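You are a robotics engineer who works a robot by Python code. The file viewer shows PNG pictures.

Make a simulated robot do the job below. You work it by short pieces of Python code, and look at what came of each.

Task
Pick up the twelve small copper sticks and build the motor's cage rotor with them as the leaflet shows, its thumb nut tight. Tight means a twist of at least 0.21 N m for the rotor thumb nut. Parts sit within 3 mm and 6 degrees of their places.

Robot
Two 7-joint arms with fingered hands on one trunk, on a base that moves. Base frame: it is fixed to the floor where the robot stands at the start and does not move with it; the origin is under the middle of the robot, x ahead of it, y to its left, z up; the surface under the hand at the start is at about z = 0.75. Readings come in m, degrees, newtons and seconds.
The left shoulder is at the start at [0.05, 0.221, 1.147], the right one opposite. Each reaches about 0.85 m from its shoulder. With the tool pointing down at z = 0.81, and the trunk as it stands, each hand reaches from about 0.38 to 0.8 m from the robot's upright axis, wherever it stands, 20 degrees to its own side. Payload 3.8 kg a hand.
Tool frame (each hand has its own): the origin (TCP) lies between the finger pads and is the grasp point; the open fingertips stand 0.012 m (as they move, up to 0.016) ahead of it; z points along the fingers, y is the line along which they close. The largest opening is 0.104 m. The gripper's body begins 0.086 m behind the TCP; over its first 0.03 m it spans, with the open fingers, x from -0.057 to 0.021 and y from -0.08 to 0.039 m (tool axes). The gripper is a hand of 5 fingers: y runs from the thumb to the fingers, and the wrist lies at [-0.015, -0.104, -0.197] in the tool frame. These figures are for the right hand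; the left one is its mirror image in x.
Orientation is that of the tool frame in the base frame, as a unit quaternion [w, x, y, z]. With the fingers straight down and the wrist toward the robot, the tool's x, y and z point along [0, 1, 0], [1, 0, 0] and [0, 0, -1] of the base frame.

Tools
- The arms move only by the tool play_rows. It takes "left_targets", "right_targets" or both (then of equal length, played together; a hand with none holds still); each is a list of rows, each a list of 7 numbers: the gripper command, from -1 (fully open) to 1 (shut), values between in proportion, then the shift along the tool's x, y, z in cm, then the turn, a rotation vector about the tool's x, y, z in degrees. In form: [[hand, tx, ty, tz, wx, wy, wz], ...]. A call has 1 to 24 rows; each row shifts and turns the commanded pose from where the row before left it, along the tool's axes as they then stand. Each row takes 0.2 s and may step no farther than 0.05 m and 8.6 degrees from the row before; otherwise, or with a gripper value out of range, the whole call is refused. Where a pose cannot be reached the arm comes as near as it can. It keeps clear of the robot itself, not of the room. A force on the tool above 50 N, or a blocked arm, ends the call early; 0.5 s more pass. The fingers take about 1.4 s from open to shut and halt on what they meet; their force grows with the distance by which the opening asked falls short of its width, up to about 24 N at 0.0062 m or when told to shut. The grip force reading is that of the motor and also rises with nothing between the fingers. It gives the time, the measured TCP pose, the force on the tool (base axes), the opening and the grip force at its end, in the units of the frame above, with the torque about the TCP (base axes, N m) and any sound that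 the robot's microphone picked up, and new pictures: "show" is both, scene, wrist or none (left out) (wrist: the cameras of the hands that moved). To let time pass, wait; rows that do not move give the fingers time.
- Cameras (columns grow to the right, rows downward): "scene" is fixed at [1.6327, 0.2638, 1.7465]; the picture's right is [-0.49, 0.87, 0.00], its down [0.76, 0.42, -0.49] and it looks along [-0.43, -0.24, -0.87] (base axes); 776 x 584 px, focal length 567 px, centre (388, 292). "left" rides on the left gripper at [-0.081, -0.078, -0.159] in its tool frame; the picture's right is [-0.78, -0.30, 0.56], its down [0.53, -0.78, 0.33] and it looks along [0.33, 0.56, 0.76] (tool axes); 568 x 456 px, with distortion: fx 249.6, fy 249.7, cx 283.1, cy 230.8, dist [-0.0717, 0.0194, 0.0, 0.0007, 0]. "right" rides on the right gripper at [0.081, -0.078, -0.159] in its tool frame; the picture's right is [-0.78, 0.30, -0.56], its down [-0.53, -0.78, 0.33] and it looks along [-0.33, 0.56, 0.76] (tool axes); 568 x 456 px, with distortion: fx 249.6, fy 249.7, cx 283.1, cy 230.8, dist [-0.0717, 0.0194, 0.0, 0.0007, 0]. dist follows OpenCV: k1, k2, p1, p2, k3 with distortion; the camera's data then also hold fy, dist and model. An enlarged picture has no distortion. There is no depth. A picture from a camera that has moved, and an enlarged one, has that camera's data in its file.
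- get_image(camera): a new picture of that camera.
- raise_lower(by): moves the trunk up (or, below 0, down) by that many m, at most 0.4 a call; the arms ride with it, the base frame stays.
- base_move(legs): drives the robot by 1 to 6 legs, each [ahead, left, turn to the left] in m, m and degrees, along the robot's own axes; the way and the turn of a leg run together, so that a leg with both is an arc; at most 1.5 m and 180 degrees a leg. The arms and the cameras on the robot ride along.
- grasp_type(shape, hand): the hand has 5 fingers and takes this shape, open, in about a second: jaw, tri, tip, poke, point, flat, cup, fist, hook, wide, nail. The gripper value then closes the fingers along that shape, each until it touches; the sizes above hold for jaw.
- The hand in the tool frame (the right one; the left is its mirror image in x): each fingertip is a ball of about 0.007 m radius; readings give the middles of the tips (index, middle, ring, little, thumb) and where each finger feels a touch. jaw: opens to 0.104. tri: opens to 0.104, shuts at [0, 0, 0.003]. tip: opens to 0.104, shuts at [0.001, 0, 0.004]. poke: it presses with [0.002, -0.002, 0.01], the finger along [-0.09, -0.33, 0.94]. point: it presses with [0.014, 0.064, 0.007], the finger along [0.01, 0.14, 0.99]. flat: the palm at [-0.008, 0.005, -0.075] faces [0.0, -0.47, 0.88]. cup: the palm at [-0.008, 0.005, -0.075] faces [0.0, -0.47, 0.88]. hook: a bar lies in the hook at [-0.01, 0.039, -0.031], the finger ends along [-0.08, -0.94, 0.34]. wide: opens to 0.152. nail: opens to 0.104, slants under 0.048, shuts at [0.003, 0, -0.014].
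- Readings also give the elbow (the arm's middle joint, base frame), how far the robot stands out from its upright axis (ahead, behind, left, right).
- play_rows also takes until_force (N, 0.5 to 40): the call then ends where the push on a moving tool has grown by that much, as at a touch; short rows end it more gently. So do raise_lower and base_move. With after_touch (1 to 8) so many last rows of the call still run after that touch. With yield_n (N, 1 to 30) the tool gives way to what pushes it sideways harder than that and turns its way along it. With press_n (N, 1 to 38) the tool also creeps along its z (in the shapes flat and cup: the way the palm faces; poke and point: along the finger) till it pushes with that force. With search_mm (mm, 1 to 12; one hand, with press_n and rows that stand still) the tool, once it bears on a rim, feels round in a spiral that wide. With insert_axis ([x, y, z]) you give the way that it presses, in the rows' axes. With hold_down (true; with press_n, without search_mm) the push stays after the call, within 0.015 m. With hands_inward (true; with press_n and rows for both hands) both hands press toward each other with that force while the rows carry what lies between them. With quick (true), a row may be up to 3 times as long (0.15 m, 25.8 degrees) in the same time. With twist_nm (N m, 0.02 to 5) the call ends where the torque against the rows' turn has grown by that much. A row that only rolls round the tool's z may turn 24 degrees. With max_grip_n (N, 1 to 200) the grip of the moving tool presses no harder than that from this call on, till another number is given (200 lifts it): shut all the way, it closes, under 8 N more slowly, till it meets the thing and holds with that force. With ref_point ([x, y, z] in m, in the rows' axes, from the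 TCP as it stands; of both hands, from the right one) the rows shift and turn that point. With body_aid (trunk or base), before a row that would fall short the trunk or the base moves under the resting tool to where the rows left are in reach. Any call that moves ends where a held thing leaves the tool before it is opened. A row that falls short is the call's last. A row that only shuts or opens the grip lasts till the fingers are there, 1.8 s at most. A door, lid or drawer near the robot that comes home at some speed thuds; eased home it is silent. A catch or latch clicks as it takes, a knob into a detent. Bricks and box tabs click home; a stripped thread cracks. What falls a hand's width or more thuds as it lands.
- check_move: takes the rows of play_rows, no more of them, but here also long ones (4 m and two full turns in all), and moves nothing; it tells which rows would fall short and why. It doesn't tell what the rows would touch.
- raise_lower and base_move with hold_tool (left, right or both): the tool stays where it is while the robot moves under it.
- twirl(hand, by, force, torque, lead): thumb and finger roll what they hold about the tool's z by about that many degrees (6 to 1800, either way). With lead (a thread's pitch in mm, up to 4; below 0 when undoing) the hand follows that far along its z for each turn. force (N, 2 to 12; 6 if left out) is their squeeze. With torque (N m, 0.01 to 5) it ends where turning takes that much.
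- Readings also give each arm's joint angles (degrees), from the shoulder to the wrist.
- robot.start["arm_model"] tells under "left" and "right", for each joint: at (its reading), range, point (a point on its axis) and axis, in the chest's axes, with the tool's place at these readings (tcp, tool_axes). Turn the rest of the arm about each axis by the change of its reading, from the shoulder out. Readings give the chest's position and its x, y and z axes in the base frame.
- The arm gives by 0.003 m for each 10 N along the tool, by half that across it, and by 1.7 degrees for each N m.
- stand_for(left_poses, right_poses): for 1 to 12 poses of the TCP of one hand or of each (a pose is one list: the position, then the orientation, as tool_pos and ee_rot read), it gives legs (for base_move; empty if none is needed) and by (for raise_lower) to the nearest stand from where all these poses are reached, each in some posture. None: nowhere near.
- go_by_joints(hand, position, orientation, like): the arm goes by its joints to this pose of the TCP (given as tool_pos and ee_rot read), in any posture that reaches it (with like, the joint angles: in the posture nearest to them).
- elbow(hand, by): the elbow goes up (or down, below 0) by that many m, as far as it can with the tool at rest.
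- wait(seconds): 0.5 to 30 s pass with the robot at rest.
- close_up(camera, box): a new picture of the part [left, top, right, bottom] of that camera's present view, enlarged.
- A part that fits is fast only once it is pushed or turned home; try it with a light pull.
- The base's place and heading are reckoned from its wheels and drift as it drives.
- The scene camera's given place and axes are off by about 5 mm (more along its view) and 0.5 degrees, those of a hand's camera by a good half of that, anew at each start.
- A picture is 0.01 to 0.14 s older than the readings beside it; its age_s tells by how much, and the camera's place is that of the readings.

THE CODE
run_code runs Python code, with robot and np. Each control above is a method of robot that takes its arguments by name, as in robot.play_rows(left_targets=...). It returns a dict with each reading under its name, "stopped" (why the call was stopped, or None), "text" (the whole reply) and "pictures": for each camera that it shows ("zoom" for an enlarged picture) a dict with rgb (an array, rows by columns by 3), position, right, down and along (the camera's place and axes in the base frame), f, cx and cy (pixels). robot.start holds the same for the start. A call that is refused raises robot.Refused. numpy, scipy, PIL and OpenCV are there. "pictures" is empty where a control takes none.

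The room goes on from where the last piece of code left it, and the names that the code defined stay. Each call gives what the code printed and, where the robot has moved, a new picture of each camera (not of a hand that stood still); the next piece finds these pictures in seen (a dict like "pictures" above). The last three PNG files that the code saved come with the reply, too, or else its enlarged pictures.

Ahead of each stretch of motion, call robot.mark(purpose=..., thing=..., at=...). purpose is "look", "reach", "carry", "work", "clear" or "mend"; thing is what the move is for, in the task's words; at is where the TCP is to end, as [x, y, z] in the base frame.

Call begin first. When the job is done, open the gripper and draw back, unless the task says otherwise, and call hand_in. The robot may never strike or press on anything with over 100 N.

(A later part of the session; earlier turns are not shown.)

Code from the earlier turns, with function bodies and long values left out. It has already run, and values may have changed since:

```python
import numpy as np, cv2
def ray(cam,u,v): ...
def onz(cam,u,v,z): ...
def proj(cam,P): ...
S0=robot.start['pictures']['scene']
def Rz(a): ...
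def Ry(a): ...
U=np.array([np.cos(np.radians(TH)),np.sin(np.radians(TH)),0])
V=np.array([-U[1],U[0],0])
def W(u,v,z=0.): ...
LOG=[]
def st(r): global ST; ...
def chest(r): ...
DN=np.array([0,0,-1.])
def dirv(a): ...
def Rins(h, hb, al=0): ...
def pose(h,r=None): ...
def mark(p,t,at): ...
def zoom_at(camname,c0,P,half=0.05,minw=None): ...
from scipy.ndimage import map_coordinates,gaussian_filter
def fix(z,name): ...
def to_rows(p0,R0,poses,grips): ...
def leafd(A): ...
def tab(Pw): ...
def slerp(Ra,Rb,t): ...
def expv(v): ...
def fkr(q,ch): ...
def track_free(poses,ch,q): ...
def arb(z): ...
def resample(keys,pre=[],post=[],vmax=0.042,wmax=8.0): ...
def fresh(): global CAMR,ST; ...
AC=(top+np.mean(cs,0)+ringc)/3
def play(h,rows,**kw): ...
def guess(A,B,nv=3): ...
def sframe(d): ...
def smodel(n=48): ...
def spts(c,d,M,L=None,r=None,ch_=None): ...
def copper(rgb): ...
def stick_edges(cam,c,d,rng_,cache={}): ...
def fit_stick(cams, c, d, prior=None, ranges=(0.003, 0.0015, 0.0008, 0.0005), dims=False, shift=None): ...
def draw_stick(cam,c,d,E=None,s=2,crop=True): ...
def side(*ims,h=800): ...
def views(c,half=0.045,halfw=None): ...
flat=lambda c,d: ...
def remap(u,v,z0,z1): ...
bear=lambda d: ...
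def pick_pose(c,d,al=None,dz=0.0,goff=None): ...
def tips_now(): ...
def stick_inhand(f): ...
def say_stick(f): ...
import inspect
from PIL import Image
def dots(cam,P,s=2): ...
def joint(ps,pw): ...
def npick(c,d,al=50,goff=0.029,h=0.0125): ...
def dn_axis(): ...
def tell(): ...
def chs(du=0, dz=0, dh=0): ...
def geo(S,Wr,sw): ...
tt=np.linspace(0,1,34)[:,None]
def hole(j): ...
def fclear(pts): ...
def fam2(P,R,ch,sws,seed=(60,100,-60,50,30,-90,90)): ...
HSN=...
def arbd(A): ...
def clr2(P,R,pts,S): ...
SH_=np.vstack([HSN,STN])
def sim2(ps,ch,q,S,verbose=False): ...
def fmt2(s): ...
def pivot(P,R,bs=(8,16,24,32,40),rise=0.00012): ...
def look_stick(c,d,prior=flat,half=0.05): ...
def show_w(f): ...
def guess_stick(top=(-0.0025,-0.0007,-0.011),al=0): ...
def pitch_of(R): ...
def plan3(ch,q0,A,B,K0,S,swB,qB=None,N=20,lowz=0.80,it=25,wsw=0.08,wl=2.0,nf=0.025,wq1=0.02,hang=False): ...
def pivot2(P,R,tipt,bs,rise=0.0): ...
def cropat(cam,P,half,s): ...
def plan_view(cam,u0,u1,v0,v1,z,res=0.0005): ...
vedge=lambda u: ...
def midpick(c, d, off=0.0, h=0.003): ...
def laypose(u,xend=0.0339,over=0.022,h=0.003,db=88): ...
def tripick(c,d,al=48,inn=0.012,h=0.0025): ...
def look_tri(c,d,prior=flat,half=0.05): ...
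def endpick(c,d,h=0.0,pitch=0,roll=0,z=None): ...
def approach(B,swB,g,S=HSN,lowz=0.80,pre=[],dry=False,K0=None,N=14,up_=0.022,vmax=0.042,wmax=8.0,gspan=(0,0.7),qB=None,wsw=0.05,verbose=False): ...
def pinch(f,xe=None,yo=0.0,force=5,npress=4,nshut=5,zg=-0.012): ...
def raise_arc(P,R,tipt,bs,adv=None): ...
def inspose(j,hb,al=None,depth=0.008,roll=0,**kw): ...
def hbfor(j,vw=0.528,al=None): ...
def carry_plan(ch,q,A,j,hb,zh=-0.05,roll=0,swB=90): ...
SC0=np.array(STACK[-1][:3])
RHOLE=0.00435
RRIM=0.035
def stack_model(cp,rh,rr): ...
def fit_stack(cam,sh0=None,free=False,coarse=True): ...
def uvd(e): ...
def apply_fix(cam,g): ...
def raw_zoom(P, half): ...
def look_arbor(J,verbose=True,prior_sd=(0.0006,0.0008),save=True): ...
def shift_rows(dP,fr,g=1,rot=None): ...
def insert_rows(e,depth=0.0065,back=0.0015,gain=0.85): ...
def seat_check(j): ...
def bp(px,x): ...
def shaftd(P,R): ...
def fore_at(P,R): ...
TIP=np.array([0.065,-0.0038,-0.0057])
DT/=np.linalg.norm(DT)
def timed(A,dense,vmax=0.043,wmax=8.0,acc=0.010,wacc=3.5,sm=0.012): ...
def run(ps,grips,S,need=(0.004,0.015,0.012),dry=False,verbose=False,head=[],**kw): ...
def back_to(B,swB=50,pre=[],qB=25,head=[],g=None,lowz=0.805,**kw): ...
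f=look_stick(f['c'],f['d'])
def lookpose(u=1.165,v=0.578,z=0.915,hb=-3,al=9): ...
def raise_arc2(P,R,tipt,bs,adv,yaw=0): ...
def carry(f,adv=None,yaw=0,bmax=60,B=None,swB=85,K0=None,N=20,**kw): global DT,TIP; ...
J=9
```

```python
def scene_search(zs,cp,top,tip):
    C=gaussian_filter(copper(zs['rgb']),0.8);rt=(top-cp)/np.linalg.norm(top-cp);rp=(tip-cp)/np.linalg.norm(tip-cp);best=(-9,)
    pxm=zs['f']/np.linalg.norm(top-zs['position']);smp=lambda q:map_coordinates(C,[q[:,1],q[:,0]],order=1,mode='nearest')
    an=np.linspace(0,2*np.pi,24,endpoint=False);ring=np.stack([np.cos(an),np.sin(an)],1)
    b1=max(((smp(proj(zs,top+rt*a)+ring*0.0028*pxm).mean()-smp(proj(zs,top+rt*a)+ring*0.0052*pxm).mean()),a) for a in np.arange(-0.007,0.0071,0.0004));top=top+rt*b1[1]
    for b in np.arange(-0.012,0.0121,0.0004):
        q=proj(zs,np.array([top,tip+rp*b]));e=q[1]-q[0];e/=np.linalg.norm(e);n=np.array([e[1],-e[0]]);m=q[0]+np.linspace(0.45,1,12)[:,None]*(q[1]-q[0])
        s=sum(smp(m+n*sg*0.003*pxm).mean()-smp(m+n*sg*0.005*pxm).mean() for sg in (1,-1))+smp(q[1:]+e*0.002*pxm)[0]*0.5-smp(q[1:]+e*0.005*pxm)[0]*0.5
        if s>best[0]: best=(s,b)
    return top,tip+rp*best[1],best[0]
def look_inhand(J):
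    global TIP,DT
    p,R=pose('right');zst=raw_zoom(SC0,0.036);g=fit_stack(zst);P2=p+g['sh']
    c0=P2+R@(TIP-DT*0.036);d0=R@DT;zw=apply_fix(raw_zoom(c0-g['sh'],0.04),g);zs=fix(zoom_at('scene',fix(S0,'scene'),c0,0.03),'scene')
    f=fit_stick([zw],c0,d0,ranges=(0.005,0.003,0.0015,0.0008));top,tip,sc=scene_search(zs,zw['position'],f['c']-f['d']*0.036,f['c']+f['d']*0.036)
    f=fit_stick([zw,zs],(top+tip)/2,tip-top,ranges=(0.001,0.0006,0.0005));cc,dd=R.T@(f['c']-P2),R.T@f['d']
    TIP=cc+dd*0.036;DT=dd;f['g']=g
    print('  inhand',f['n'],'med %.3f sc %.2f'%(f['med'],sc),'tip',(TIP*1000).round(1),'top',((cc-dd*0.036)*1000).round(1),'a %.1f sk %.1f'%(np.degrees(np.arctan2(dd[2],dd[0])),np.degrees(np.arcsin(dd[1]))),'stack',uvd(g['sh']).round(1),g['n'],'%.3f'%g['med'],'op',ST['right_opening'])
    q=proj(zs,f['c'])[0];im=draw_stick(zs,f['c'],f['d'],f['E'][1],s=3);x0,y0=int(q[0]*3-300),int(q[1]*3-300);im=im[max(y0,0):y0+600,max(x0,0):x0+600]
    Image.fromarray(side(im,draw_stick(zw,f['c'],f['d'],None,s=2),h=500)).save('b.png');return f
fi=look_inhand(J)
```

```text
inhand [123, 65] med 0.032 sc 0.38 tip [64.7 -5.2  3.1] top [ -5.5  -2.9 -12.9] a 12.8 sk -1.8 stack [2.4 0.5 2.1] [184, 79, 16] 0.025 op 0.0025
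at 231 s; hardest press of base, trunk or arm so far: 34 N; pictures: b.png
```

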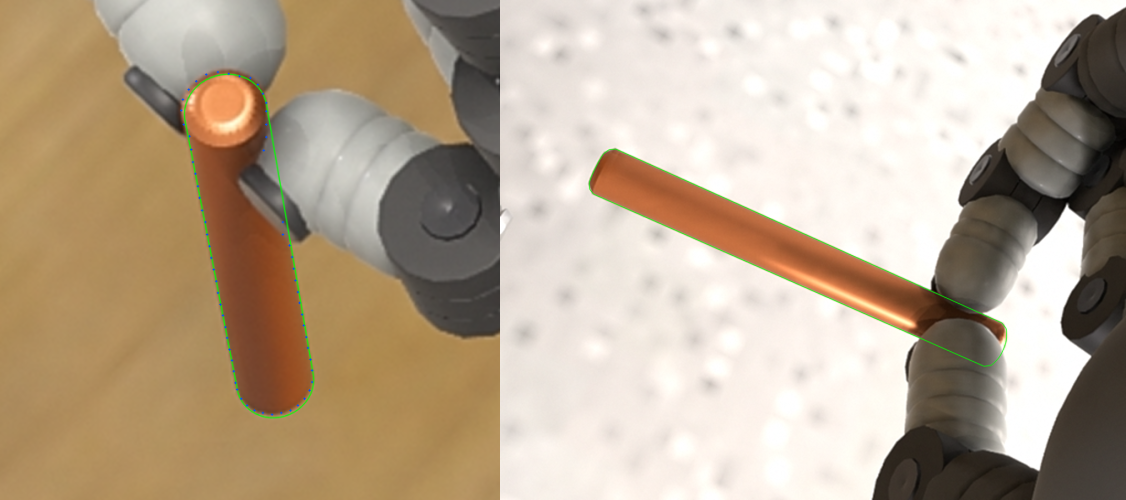

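```python
def choose(j,want=0.0055):
    best=None;h0=round(hbfor(j,al=12));S=fkr(np.array(ST['right_joint angles']),chest(ST))[2][1]
    for hb in h0+np.arange(-6,11,2):
        for al in np.arange(9,19,1.0):
            for ro in (-4,-2,0,2,4,6):
                P,R=inspose(j,hb,al,0,ro);tilt=np.degrees(np.arccos(-(R@DT)[2]));dp=want
                while dp>-0.003 and shaftd(P-[0,0,dp],R)<0.0006: dp-=0.0005
                Wr=P-[0,0,dp+0.0025]+R@np.array([-0.015,-0.104,-0.197]);E=geo(S,Wr,95)
                if E is None: continue
                fc=leafd(tab(E+tt*(Wr-E))).min();r=np.linalg.norm(Wr-S)
                c=(max(0.038-fc,0)/0.003)**2+(max(r-0.598,0)/0.005)**2+(max(tilt-2,0)/2.5)**2+((want-dp)/0.002)**2+(ro/8)**2+((hb-h0)/15)**2
                if best is None or c<best[0]: best=(c,hb,al,ro,dp,fc,r,tilt)
    print('  j%d hb %d al %d roll %d depth %.1f fore %.3f reach %.3f tilt %.1f'%(j,best[1],best[2],best[3],best[4]*1000,*best[5:]));return best[1:5]
def to_low(J,sh,h=0.0055,**kw):
    global CH_
    CH_=hb,al,ro,dp=choose(J);A=pose('right');P,R=inspose(J,hb,al,-h,ro);P=P-sh;T0=A[0]+A[1]@TIP;T1=P+R@TIP;ax=np.array([AC[0],AC[1],0])-sh*[1,1,0]
    # does the straight way pass the shaft?
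    e=(T1-T0)*[1,1,0];L=np.linalg.norm(e);e/=L;s=np.clip((ax-T0)@e,0,L);miss=np.linalg.norm((T0+e*s-ax)[:2])
    if miss<0.017 and s<L: W1=[(np.array([*(T0+e*s)[:2],0.918]),0.75),(np.array([*(T1-e*0.004)[:2],0.912]),0.95),(np.array([T1[0],T1[1],0.885]),1)]
    else: W1=[(np.array([*(T1-e*0.006)[:2],0.893]),0.9),(np.array([T1[0],T1[1],0.876]),1)]
    wps=[(T-slerp(A[1],R,t)@TIP,slerp(A[1],R,t)) for T,t in W1]+[(P,R)]
    ps=timed(A,wps,vmax=0.03,wmax=5,acc=0.007,wacc=2.5,sm=0.008)
    print('  shaft gap fingers %.4f stick %.4f'%(min(shaftd(P_+sh,R_) for P_,R_ in ps),min(np.hypot(max(np.linalg.norm((P_+R_@TIP-ax)[:2])-0.010,0),max((P_+R_@TIP+sh)[2]-0.905,0)) for P_,R_ in ps)))
    mark('carry','copper stick to its hole',P);return run(ps,1,HSN,need=(0.005,0.015,0.01),**kw)
def look_low(J,save=True):
    global TIP,DT
    p,R=pose('right');zst=raw_zoom(SC0+[0,0,0.004],0.036);g=fit_stack(zst);P2=p+g['sh'];cc0=TIP-DT*0.036;c0=P2+R@cc0;d0=R@DT
    zw=apply_fix(raw_zoom(c0-g['sh'],0.036),g);zs=fix(zoom_at('scene',fix(S0,'scene'),c0,0.03),'scene')
    def pr(c,d):
        cc,dd=R.T@(c-P2),R.T@d;return np.concatenate([(dd-DT)[1:]*0.062/np.array([0.0003,0.0002]),(cc-dd*0.036-(cc0-DT*0.036))/0.0003])
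    f=fit_stick([zw,zs],c0,d0,prior=pr,ranges=(0.0015,0.0008,0.0005));cc,dd=R.T@(f['c']-P2),R.T@f['d'];tip=f['c']+f['d']*0.036;f['err']=tip-hole(J);f['g']=g
    print('  low',f['n'],'med %.3f'%f['med'],'tip moved in hand',((cc+dd*0.036-TIP)*1000).round(1),'top',((cc-dd*0.036-(cc0-DT*0.036))*1000).round(1),'tip-hole',uvd(f['err']).round(2),'rigid',uvd(P2+R@TIP-hole(J)).round(2),'stack',uvd(g['sh']).round(1),g['n'],'%.3f'%g['med'],'tilt',uvd(f['d']/1000*57.3).round(1)[:2],'op',ST['right_opening'])
    TIP=cc+dd*0.036;DT=dd
    q=proj(zs,f['c'])[0];im=draw_stick(zs,f['c'],f['d'],f['E'][1],s=3);x0,y0=int(q[0]*3-330),int(q[1]*3-300);im=im[max(y0,0):y0+660,max(x0,0):x0+660]
    Image.fromarray(side(im,draw_stick(apply_fix(zst,g),f['c'],f['d'],None,s=2),h=550)).save('b.png');return f
if to_low(J,fi['g']['sh']): tell();fl=look_low(J);print(ST['right_joint angles'])
```

```text
j9 hb -10 al 14 roll 0 depth 5.5 fore 0.038 reach 0.595 tilt 2.1
  shaft gap fingers 0.0148 stick 0.0120
q[  40   95 -143   49   77  -42   62] sw 109 err0.000 marg  4(j3) dq  6 fore0.019 leaf0.038 cup0.202 arb0.010 low0.857 10
  track [ 0.9052 -0.6904  0.0727] [ 0.0155 -0.165   0.0737]
 t 233.8 None F [0.0, -0.5, -0.5] None op 0.0022 gf 5.0 tips [[0.0045, 0.0064, -0.0139], [0.0037, -0.0117, -0.0148]] [array([1.2639, 0.5922, 0.9157]), array([1.2602, 0.5745, 0.9167])] touch [[0.0016, 0.0011, -0.0097], None, None, None, [0.0012, -0.0062, -0.0105]]
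  low [59, 2] med 0.041 tip moved in hand [ 0.3  0.7 -0.1] top [ 0.3  0.7 -0.1] tip-hole [-5.37 -0.32  7.44] rigid [-5.29 -1.06  7.73] stack [-3.1  0.2  5.5] [31, 12, 14] 0.165 tilt [-1.2 -1.5] op 0.0022
[37.8, 94.4, -140.6, 49.4, 76.6, -42.5, 62.6]
at 234 s; hardest press of base, trunk or arm so far: 34 N; pictures: scene, right, b.png
```

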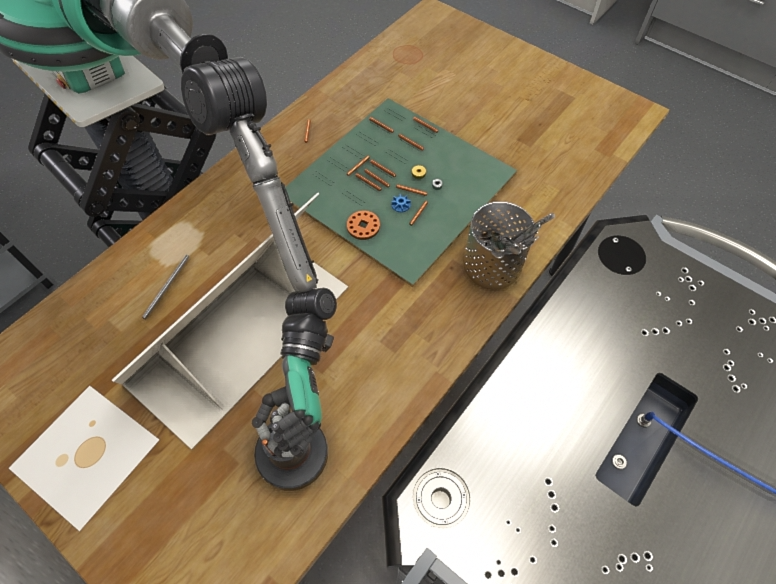

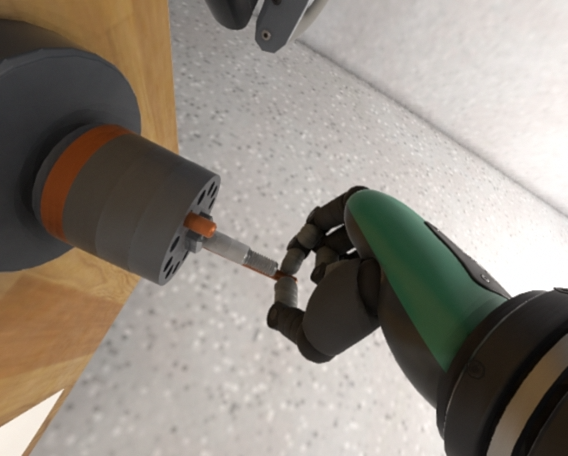

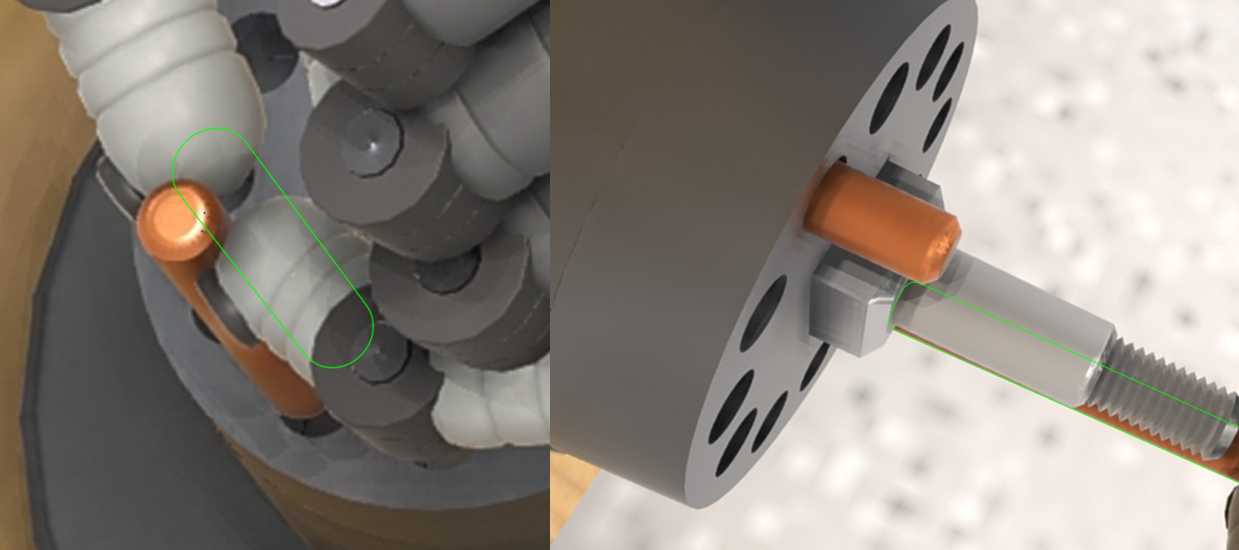

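```python
SHP=np.array(U*0.0024+V*0.0003+[0,0,0.0025])
def fit_stack2(cam,sh0=None):
    sh0=SHP if sh0 is None else sh0;G=gaussian_filter(cam['rgb'].astype(np.float32).mean(2),0.7);H_,W_=G.shape;cp=np.array(cam['position']);pxm=cam['f']/np.linalg.norm(SC0-cp)
    gy,gx=np.gradient(gaussian_filter(np.log(G+10),1.0));X,T,ty=stack_model(cp+sh0,RHOLE,RRIM);ray_=(SC0-cp)/np.linalg.norm(SC0-cp);cand=[]
    gr=np.arange(-0.0045,0.00451,0.00025);DX,DY=[a.ravel() for a in np.meshgrid(gr,gr)];wt=np.where(ty==2,2.0,1.0)
    for dz in np.arange(-0.004,0.0041,0.001):
        s_=sh0+ray_*dz;q=proj(cam,X-s_);t=proj(cam,X+T*1e-4-s_)-q;t/=np.linalg.norm(t,axis=1)[:,None];n=np.stack([t[:,1],-t[:,0]],1)
        xi=np.clip((q[None,:,0]+DX[:,None]*pxm).round().astype(int),0,W_-1);yi=np.clip((q[None,:,1]+DY[:,None]*pxm).round().astype(int),0,H_-1)
        sc=np.minimum(abs(gx[yi,xi]*n[:,0]+gy[yi,xi]*n[:,1]),0.05)@wt;k=sc.argmax();cand.append((sc[k],tuple(s_-np.array(cam['right'])*DX[k]-np.array(cam['down'])*DY[k])))
    cand.sort(reverse=True);gs=[fit_stack(cam,np.array(c[1]),coarse=False) for c in cand[:3]]
    return max(gs,key=lambda g:sum(g['n']))
_fs=fit_stack
src_=inspect.getsource(look_low).replace('zst=raw_zoom(SC0+[0,0,0.004],0.036);g=fit_stack(zst)','zst=raw_zoom(SC0+[0,0,0.002],0.042);g=fit_stack2(zst)');exec(src_)
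src_=inspect.getsource(look_inhand).replace('zst=raw_zoom(SC0,0.036);g=fit_stack(zst)','zst=raw_zoom(SC0,0.042);g=fit_stack2(zst)');exec(src_)
TIP=np.array([0.0647,-0.0052,0.0031]);DT=TIP-np.array([-0.0055,-0.0029,-0.0129]);DT/=np.linalg.norm(DT)
fl=look_low(J)
```

```text
low [60, 40] med 0.045 tip moved in hand [0.1 0.1 0.1] top [ 0.1 -0.1  0. ] tip-hole [ 0.32 -0.26  5.11] rigid [ 0.22 -0.3   5.2 ] stack [2.4 1.  3. ] [181, 70, 24] 0.023 tilt [-1.1 -1.5] op 0.0022
at 234 s; hardest press of base, trunk or arm so far: 34 N; pictures: b.png
```

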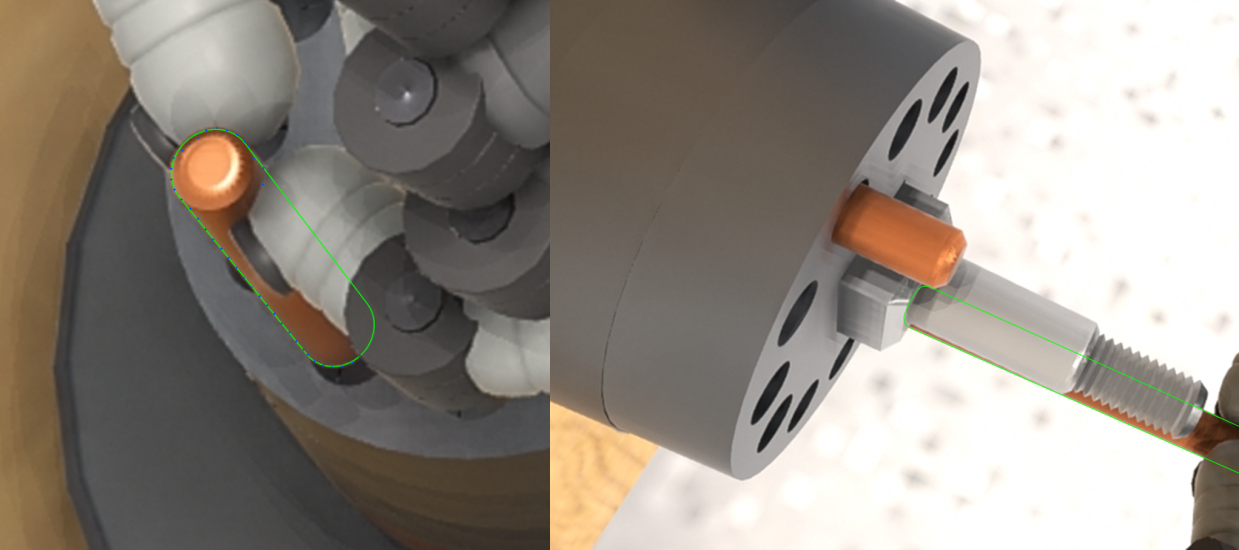

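```python
def insert(fl,J,depth=None,force=2.5):
    R=pose('right')[1];d=R@DT;tl=np.degrees(np.arccos(-d[2]));lat=d*[1,1,0]/max(np.linalg.norm(d[:2]),1e-6);depth=depth or CH_[3];e=fl['err']
    back=lat*0.062*np.sin(np.radians(max(tl-4,0)));tot=e[2]+depth;pts=[np.zeros(3)]
    for t,a in zip((0.12,0.32,0.54,0.77,1.0),(0.7,1,1,1,1)):
        z=t*tot;pts.append(-np.array([e[0],e[1],0])*a*0.9-np.array([0,0,z])+back*np.clip((z-e[2]-0.002)/max(depth-0.002,1e-4),0,1))
    mark('work','copper stick into its hole',pose('right')[0]+pts[-1])
    play('right',[[1,*(R.T@d_*100),0,0,0] for d_ in np.diff(pts,axis=0)],until_force=force);tell()
    zs=fix(zoom_at('scene',fix(S0,'scene'),hole(J)+[0,0,0.03],0.03),'scene');zw=raw_zoom(hole(J)+[0,0,0.028]-SHP,0.045)
    Image.fromarray(side(cropat(zs,hole(J)+[0,0,0.03],130,2),zw['rgb'],h=550)).save('b.png')
    print('  fore %.3f'%fclear(fkr(np.array(ST['right_joint angles']),chest(ST))[2])[0],ST['right_joint angles'])
insert(fl,J)
```

```text
track [ 0.3296 -1.3337  0.6195] [-0.0074 -0.2388  0.0812]
 t 235.3 None F [-0.8, 0.6, 2.5] None op 0.0004 gf 5.3 tips [[0.0041, 0.0048, -0.013], [0.0025, -0.0108, -0.0147]] [array([1.2637, 0.59  , 0.9058]), array([1.2598, 0.5749, 0.9077])] touch None
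  fore 0.037 [36.3, 91.3, -143.4, 47.6, 80.9, -40.9, 63.2]
at 235 s; hardest press of base, trunk or arm so far: 34 N; pictures: scene, right, b.png
```

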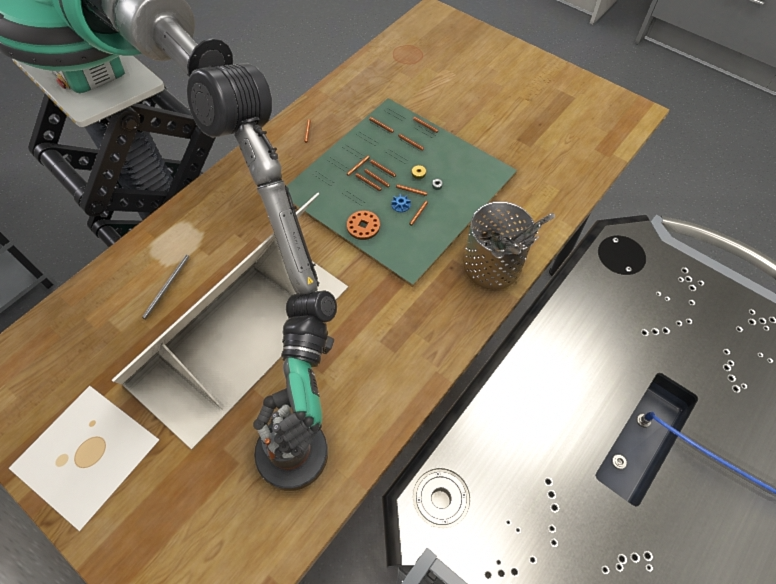

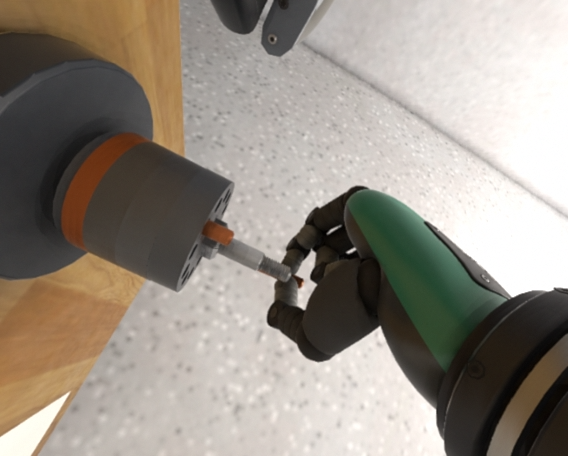

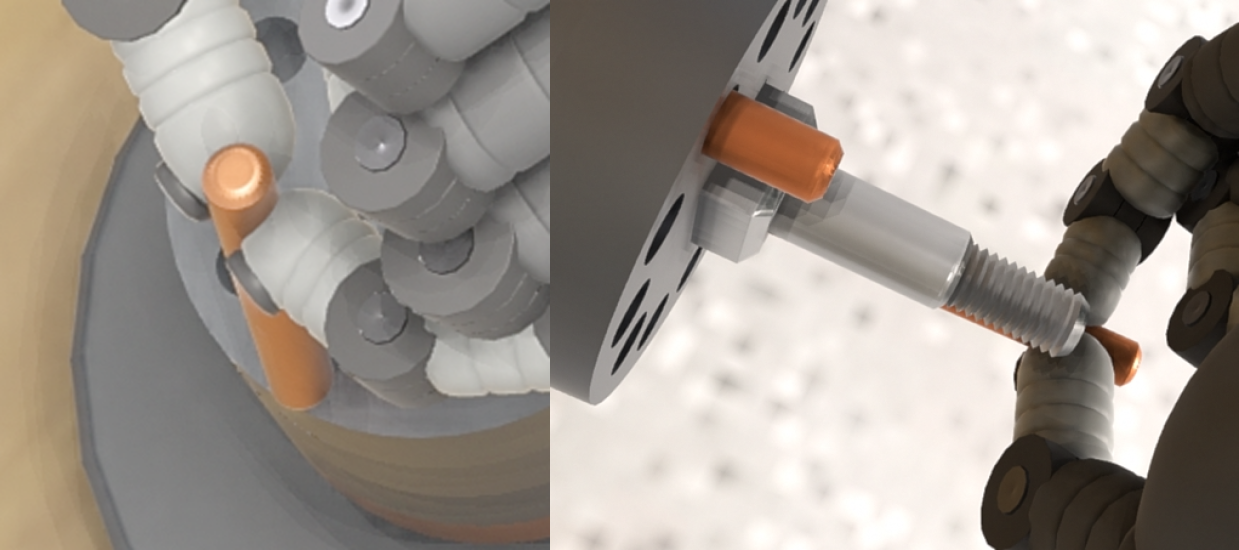

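```python
p,R=pose('right');zst=raw_zoom(SC0+[0,0,0.002],0.042);g=fit_stack2(zst);P2=p+g['sh'];print(uvd(g['sh']),g['n'],g['med'],'rigid tip-hole',uvd(P2+R@TIP-hole(J)))
zs=fix(zoom_at('scene',fix(S0,'scene'),hole(J)+[0,0,0.03],0.03),'scene');zw=apply_fix(raw_zoom(hole(J)+[0,0,0.04]-SHP,0.036),g)
q=proj(zs,hole(J)+[0,0,0.03])[0];o0=np.array([int(q[0]-130),int(q[1]-130)]);k_=260/550
tip=onz(zs,*(o0+np.array([297,375])*k_),0.8515);a,da=ray(zs,*(o0+np.array([235,172])*k_))
ts=np.linspace(0.7,1.0,3000);top=a+da*ts[np.argmin(abs(np.linalg.norm(a+np.outer(ts,da)-tip,axis=1)-0.072)+1e3*((a[2]+ts*da[2])<0.88))]
f2=fit_stick([zw,zs],(top+tip)/2,tip-top,ranges=(0.002,0.001,0.0006));cc,dd=R.T@(f2['c']-P2),R.T@f2['d']
print(f2['n'],f2['med'],'tip-hole',uvd(f2['c']+f2['d']*0.036-hole(J)),'top',(cc-dd*0.036)*1000,'at pinch',(cc+dd*(0.003-cc[0])/dd[0])*1000,np.degrees(np.arctan2(dd[2],dd[0])),np.degrees(np.arcsin(dd[1])))
im=draw_stick(zs,f2['c'],f2['d'],None,s=4)
for qq in proj(zs,hole(J)+np.array([dirv(a_) for a_ in range(0,360,15)])*0.00435): cv2.circle(im,(int((qq[0]+.5)*4),int((qq[1]+.5)*4)),2,(255,255,0),-1)
Image.fromarray(im[o0[1]*4:o0[1]*4+1040,o0[0]*4:o0[0]*4+1040]).save('a.png');Image.fromarray(draw_stick(zw,f2['c'],f2['d'],None,s=2)).save('b.png')
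print(ST['text'])
```

```text
[2.8078 0.7893 3.8748] [164, 63, 24] 0.026099291990668197 rigid tip-hole [-0.0318 -0.8836 -4.1181]
[31, 53] 0.04434184632991782 tip-hole [5.3588 1.6301 0.3554] top [ -8.4497  -3.138  -17.4997] at pinch [  3.      -2.9021 -13.3735] 19.817859688570497 1.1103656060000324
clock: 235.3
left_tool_pos: [0.5272, -0.8155, 1.04]
left_ee_rot: [0.001, -0.589, 0.808, -0.001]
left_force: [0.3, 0.3, 0.6]
left_ft_torque: [0.01, 0.04, 0.0]
left_opening: 0.1037
left_gripper_force: 0.0
left_shape: jaw
left_fingertips: [[-0.0057, 0.0587, 0.0031], [0.0111, 0.0594, 0.0033], [0.0285, 0.0599, -0.0006], [0.043, 0.0565, -0.0187], [-0.0002, -0.059, 0.0015]]
left_joint angles: [47.6, 42.5, -24.5, 120.3, 41.6, -101.5, 38.2]
left_elbow: [0.7432, -1.0964, 1.0426]
right_tool_pos: [1.5767, -0.035, 0.9071]
right_ee_rot: [0.609, 0.133, 0.775, -0.104]
right_force: [-0.8, 0.6, 2.5]
right_ft_torque: [0.0, 0.04, -0.01]
right_opening: 0.0004
right_gripper_force: 5.3
right_shape: nail
right_fingertips: [[0.0041, 0.0048, -0.013], [-0.0076, -0.0017, -0.0573], [-0.0253, -0.005, -0.0643], [-0.0367, -0.0058, -0.0689], [0.0025, -0.0108, -0.0147]]
right_joint angles: [36.3, 91.3, -143.4, 47.6, 80.9, -40.9, 63.2]
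right_elbow: [1.2049, -0.2758, 1.1704]
right joints allow a turn about the tool's z of: [30.0, -20.0]
trunk travel left (down, up): [-0.263, 0.193]
robot x, y, heading: [1.0662, -0.7726, 161.9]
stands out: [0.577, 0.377, 0.488, 0.91]
chest position: [1.0685, -0.7725, 1.1927]
chest axes: [[-0.9466, 0.3073, -0.0979], [-0.3088, -0.9511, -0.0001], [-0.0931, 0.0301, 0.9952]]
hardest press of base, trunk or arm so far: 34 N
stops so far: 2
at 235 s; hardest press of base, trunk or arm so far: 34 N; pictures: a.png, b.png
```

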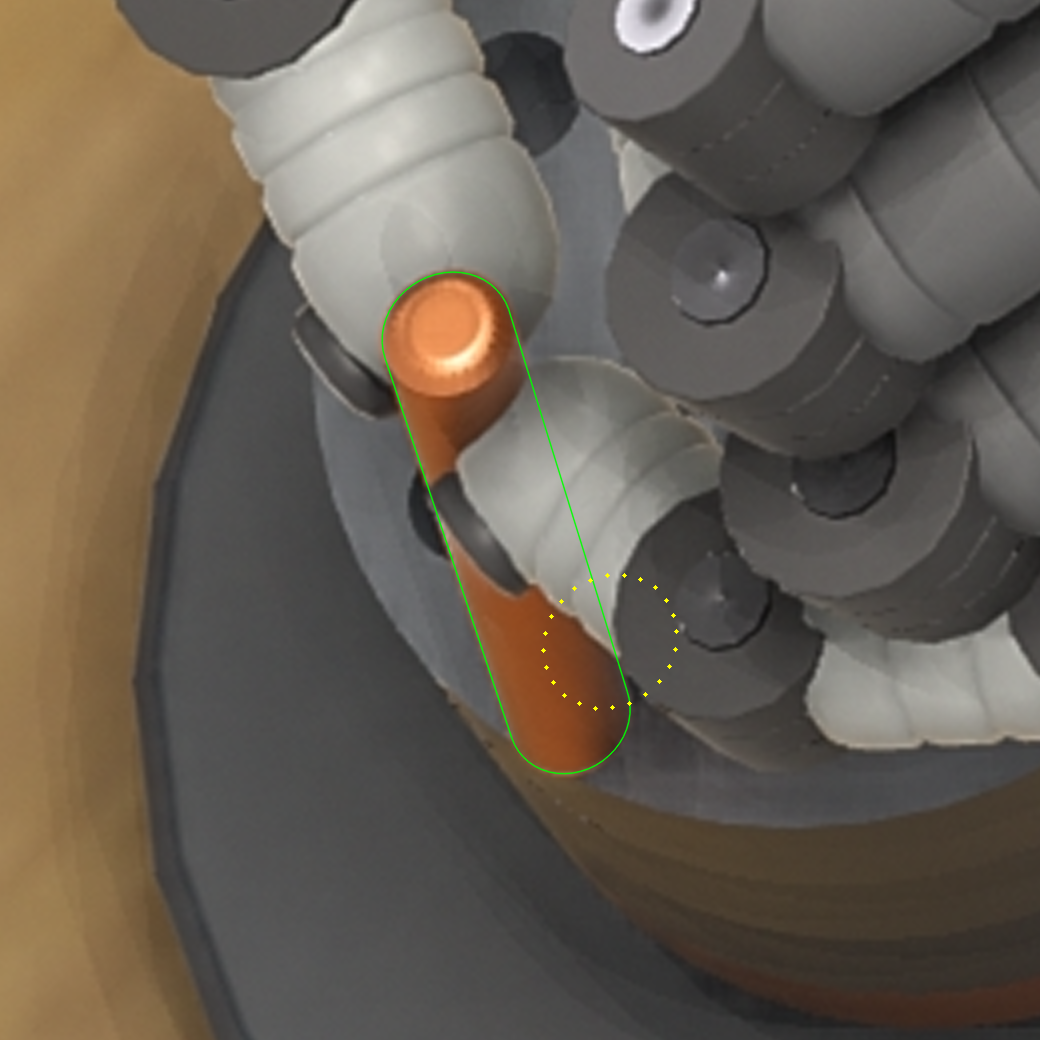

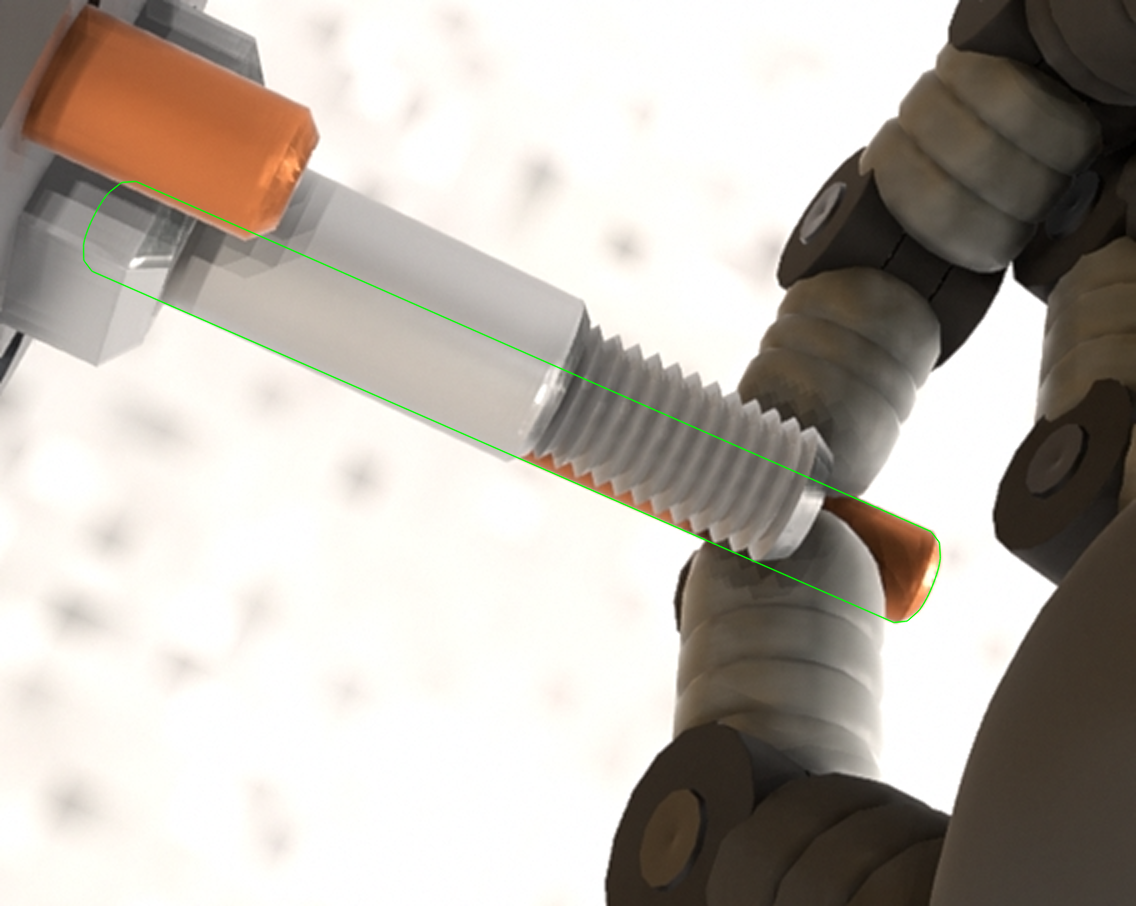

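```python
print([(r['clock'],r['right_opening'],r['right_gripper_force']) for r in LOG if r['right_gripper_force']>3 and not r.get('right_touch')])
st(robot.wait(seconds=0.5));fresh();tell();print(ST['right_ft_torque'])
zs=fix(zoom_at('scene',fix(S0,'scene'),hole(J)+[0,0,0.03],0.03),'scene');zw=raw_zoom(hole(J)+[0,0,0.04]-SHP,0.036)
Image.fromarray(side(cropat(zs,hole(J)+[0,0,0.03],130,2),zw['rgb'],h=550)).save('b.png')
```

```text
[(136.3, 0.0008, 6.9), (146.0, 0.0, 3.1), (154.9, 0.0, 4.9), (194.7, 0.0, 11.8), (235.3, 0.0004, 5.3)]
 t 235.8 None F [0.3, -0.1, -0.4] [-0.59, 0.51, 1.34] op 0.0 gf 3.7 tips [[0.0041, 0.0048, -0.013], [0.0016, -0.0108, -0.0154]] [array([1.2635, 0.5896, 0.9051]), array([1.2592, 0.5746, 0.9081])] touch [[0.0039, 0.0023, -0.0124], None, None, None, [0.0057, -0.0049, -0.0102]]
[-0.06, 0.0, 0.01]
at 236 s; hardest press of base, trunk or arm so far: 34 N; pictures: scene, b.png
```

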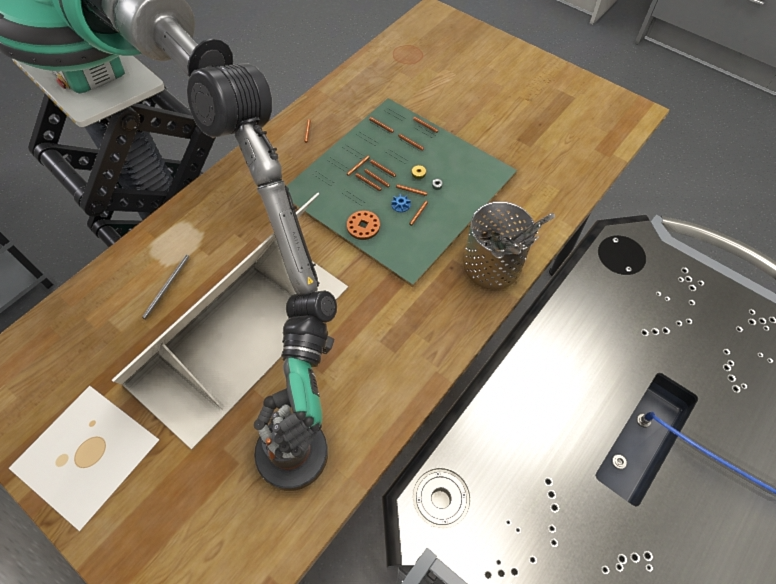

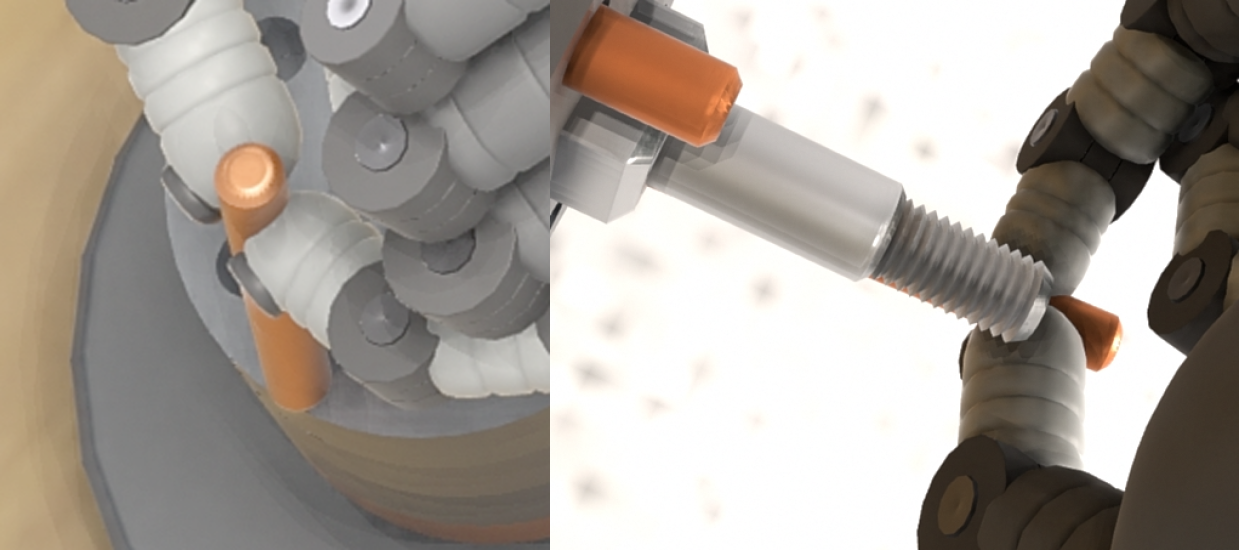

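```python
def refit(c,d,J):
    p,R=pose('right');zst=raw_zoom(SC0+[0,0,0.002],0.042);g=fit_stack2(zst);P2=p+g['sh']
    zs=fix(zoom_at('scene',fix(S0,'scene'),hole(J)+[0,0,0.03],0.03),'scene');zw=apply_fix(raw_zoom(hole(J)+[0,0,0.04]-SHP,0.036),g)
    f2=fit_stick([zw,zs],c,d,ranges=(0.003,0.002,0.001,0.0006));cc,dd=R.T@(f2['c']-P2),R.T@f2['d'];f2.update(err=f2['c']+f2['d']*0.036-hole(J),cc=cc,dd=dd,g=g)
    print('  refit',f2['n'],'%.3f'%f2['med'],'tip-hole',uvd(f2['err']).round(2),'top',((cc-dd*0.036)*1000).round(1),'at pinch',((cc+dd*(0.003-cc[0])/dd[0])*1000).round(1),'a %.1f sk %.1f'%(np.degrees(np.arctan2(dd[2],dd[0])),np.degrees(np.arcsin(dd[1]))),'tilt',uvd(f2['d']/1000*57.3).round(1)[:2],g['n'])
    im=draw_stick(zs,f2['c'],f2['d'],None,s=3);q=proj(zs,hole(J)+[0,0,0.03])[0];x0,y0=int(q[0]*3-360),int(q[1]*3-360)
    for qq in proj(zs,hole(J)+np.array([dirv(a_) for a_ in range(0,360,15)])*0.00435): cv2.circle(im,(int((qq[0]+.5)*3),int((qq[1]+.5)*3)),2,(255,255,0),-1)
    Image.fromarray(side(im[y0:y0+720,x0:x0+720],draw_stick(zw,f2['c'],f2['d'],None,s=2),h=600)).save('b.png');return f2
f2=refit(f2['c'],f2['d'],J)
p,R=pose('right');tipt=f2['cc']+f2['dd']*0.036;T0=p+R@tipt;T1=T0-f2['err']*[1,1,0]+[0,0,0.0025]
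ax=np.cross(f2['d'],DN);Rn=expv(ax*0.7)@R
ps=[(T0+[0,0,0.0018]-R@tipt,R)]
for t in (0.5,1.0):
    Rk=slerp(R,Rn,t);ps.append((T0+(T1-T0)*[t,t,1]-Rk@tipt,Rk))
print(np.round(to_rows(p,R,ps,[1]*3),2))
```

```text
refit [26, 52] 0.049 tip-hole [5.67 1.52 0.4 ] top [ -8.7  -2.1 -18.7] at pinch [  3.   -2.  -14.2] a 21.1 sk 0.4 tilt [ 7.3 -0.8] [156, 66, 24]
[[ 1.   -0.17  0.   -0.04  0.    0.    0.  ]
 [ 1.   -0.03 -0.11 -0.01  0.04  2.57 -0.17]
 [ 1.    0.05 -0.11  0.01  0.04  2.57 -0.17]]
at 236 s; hardest press of base, trunk or arm so far: 34 N; pictures: b.png
```

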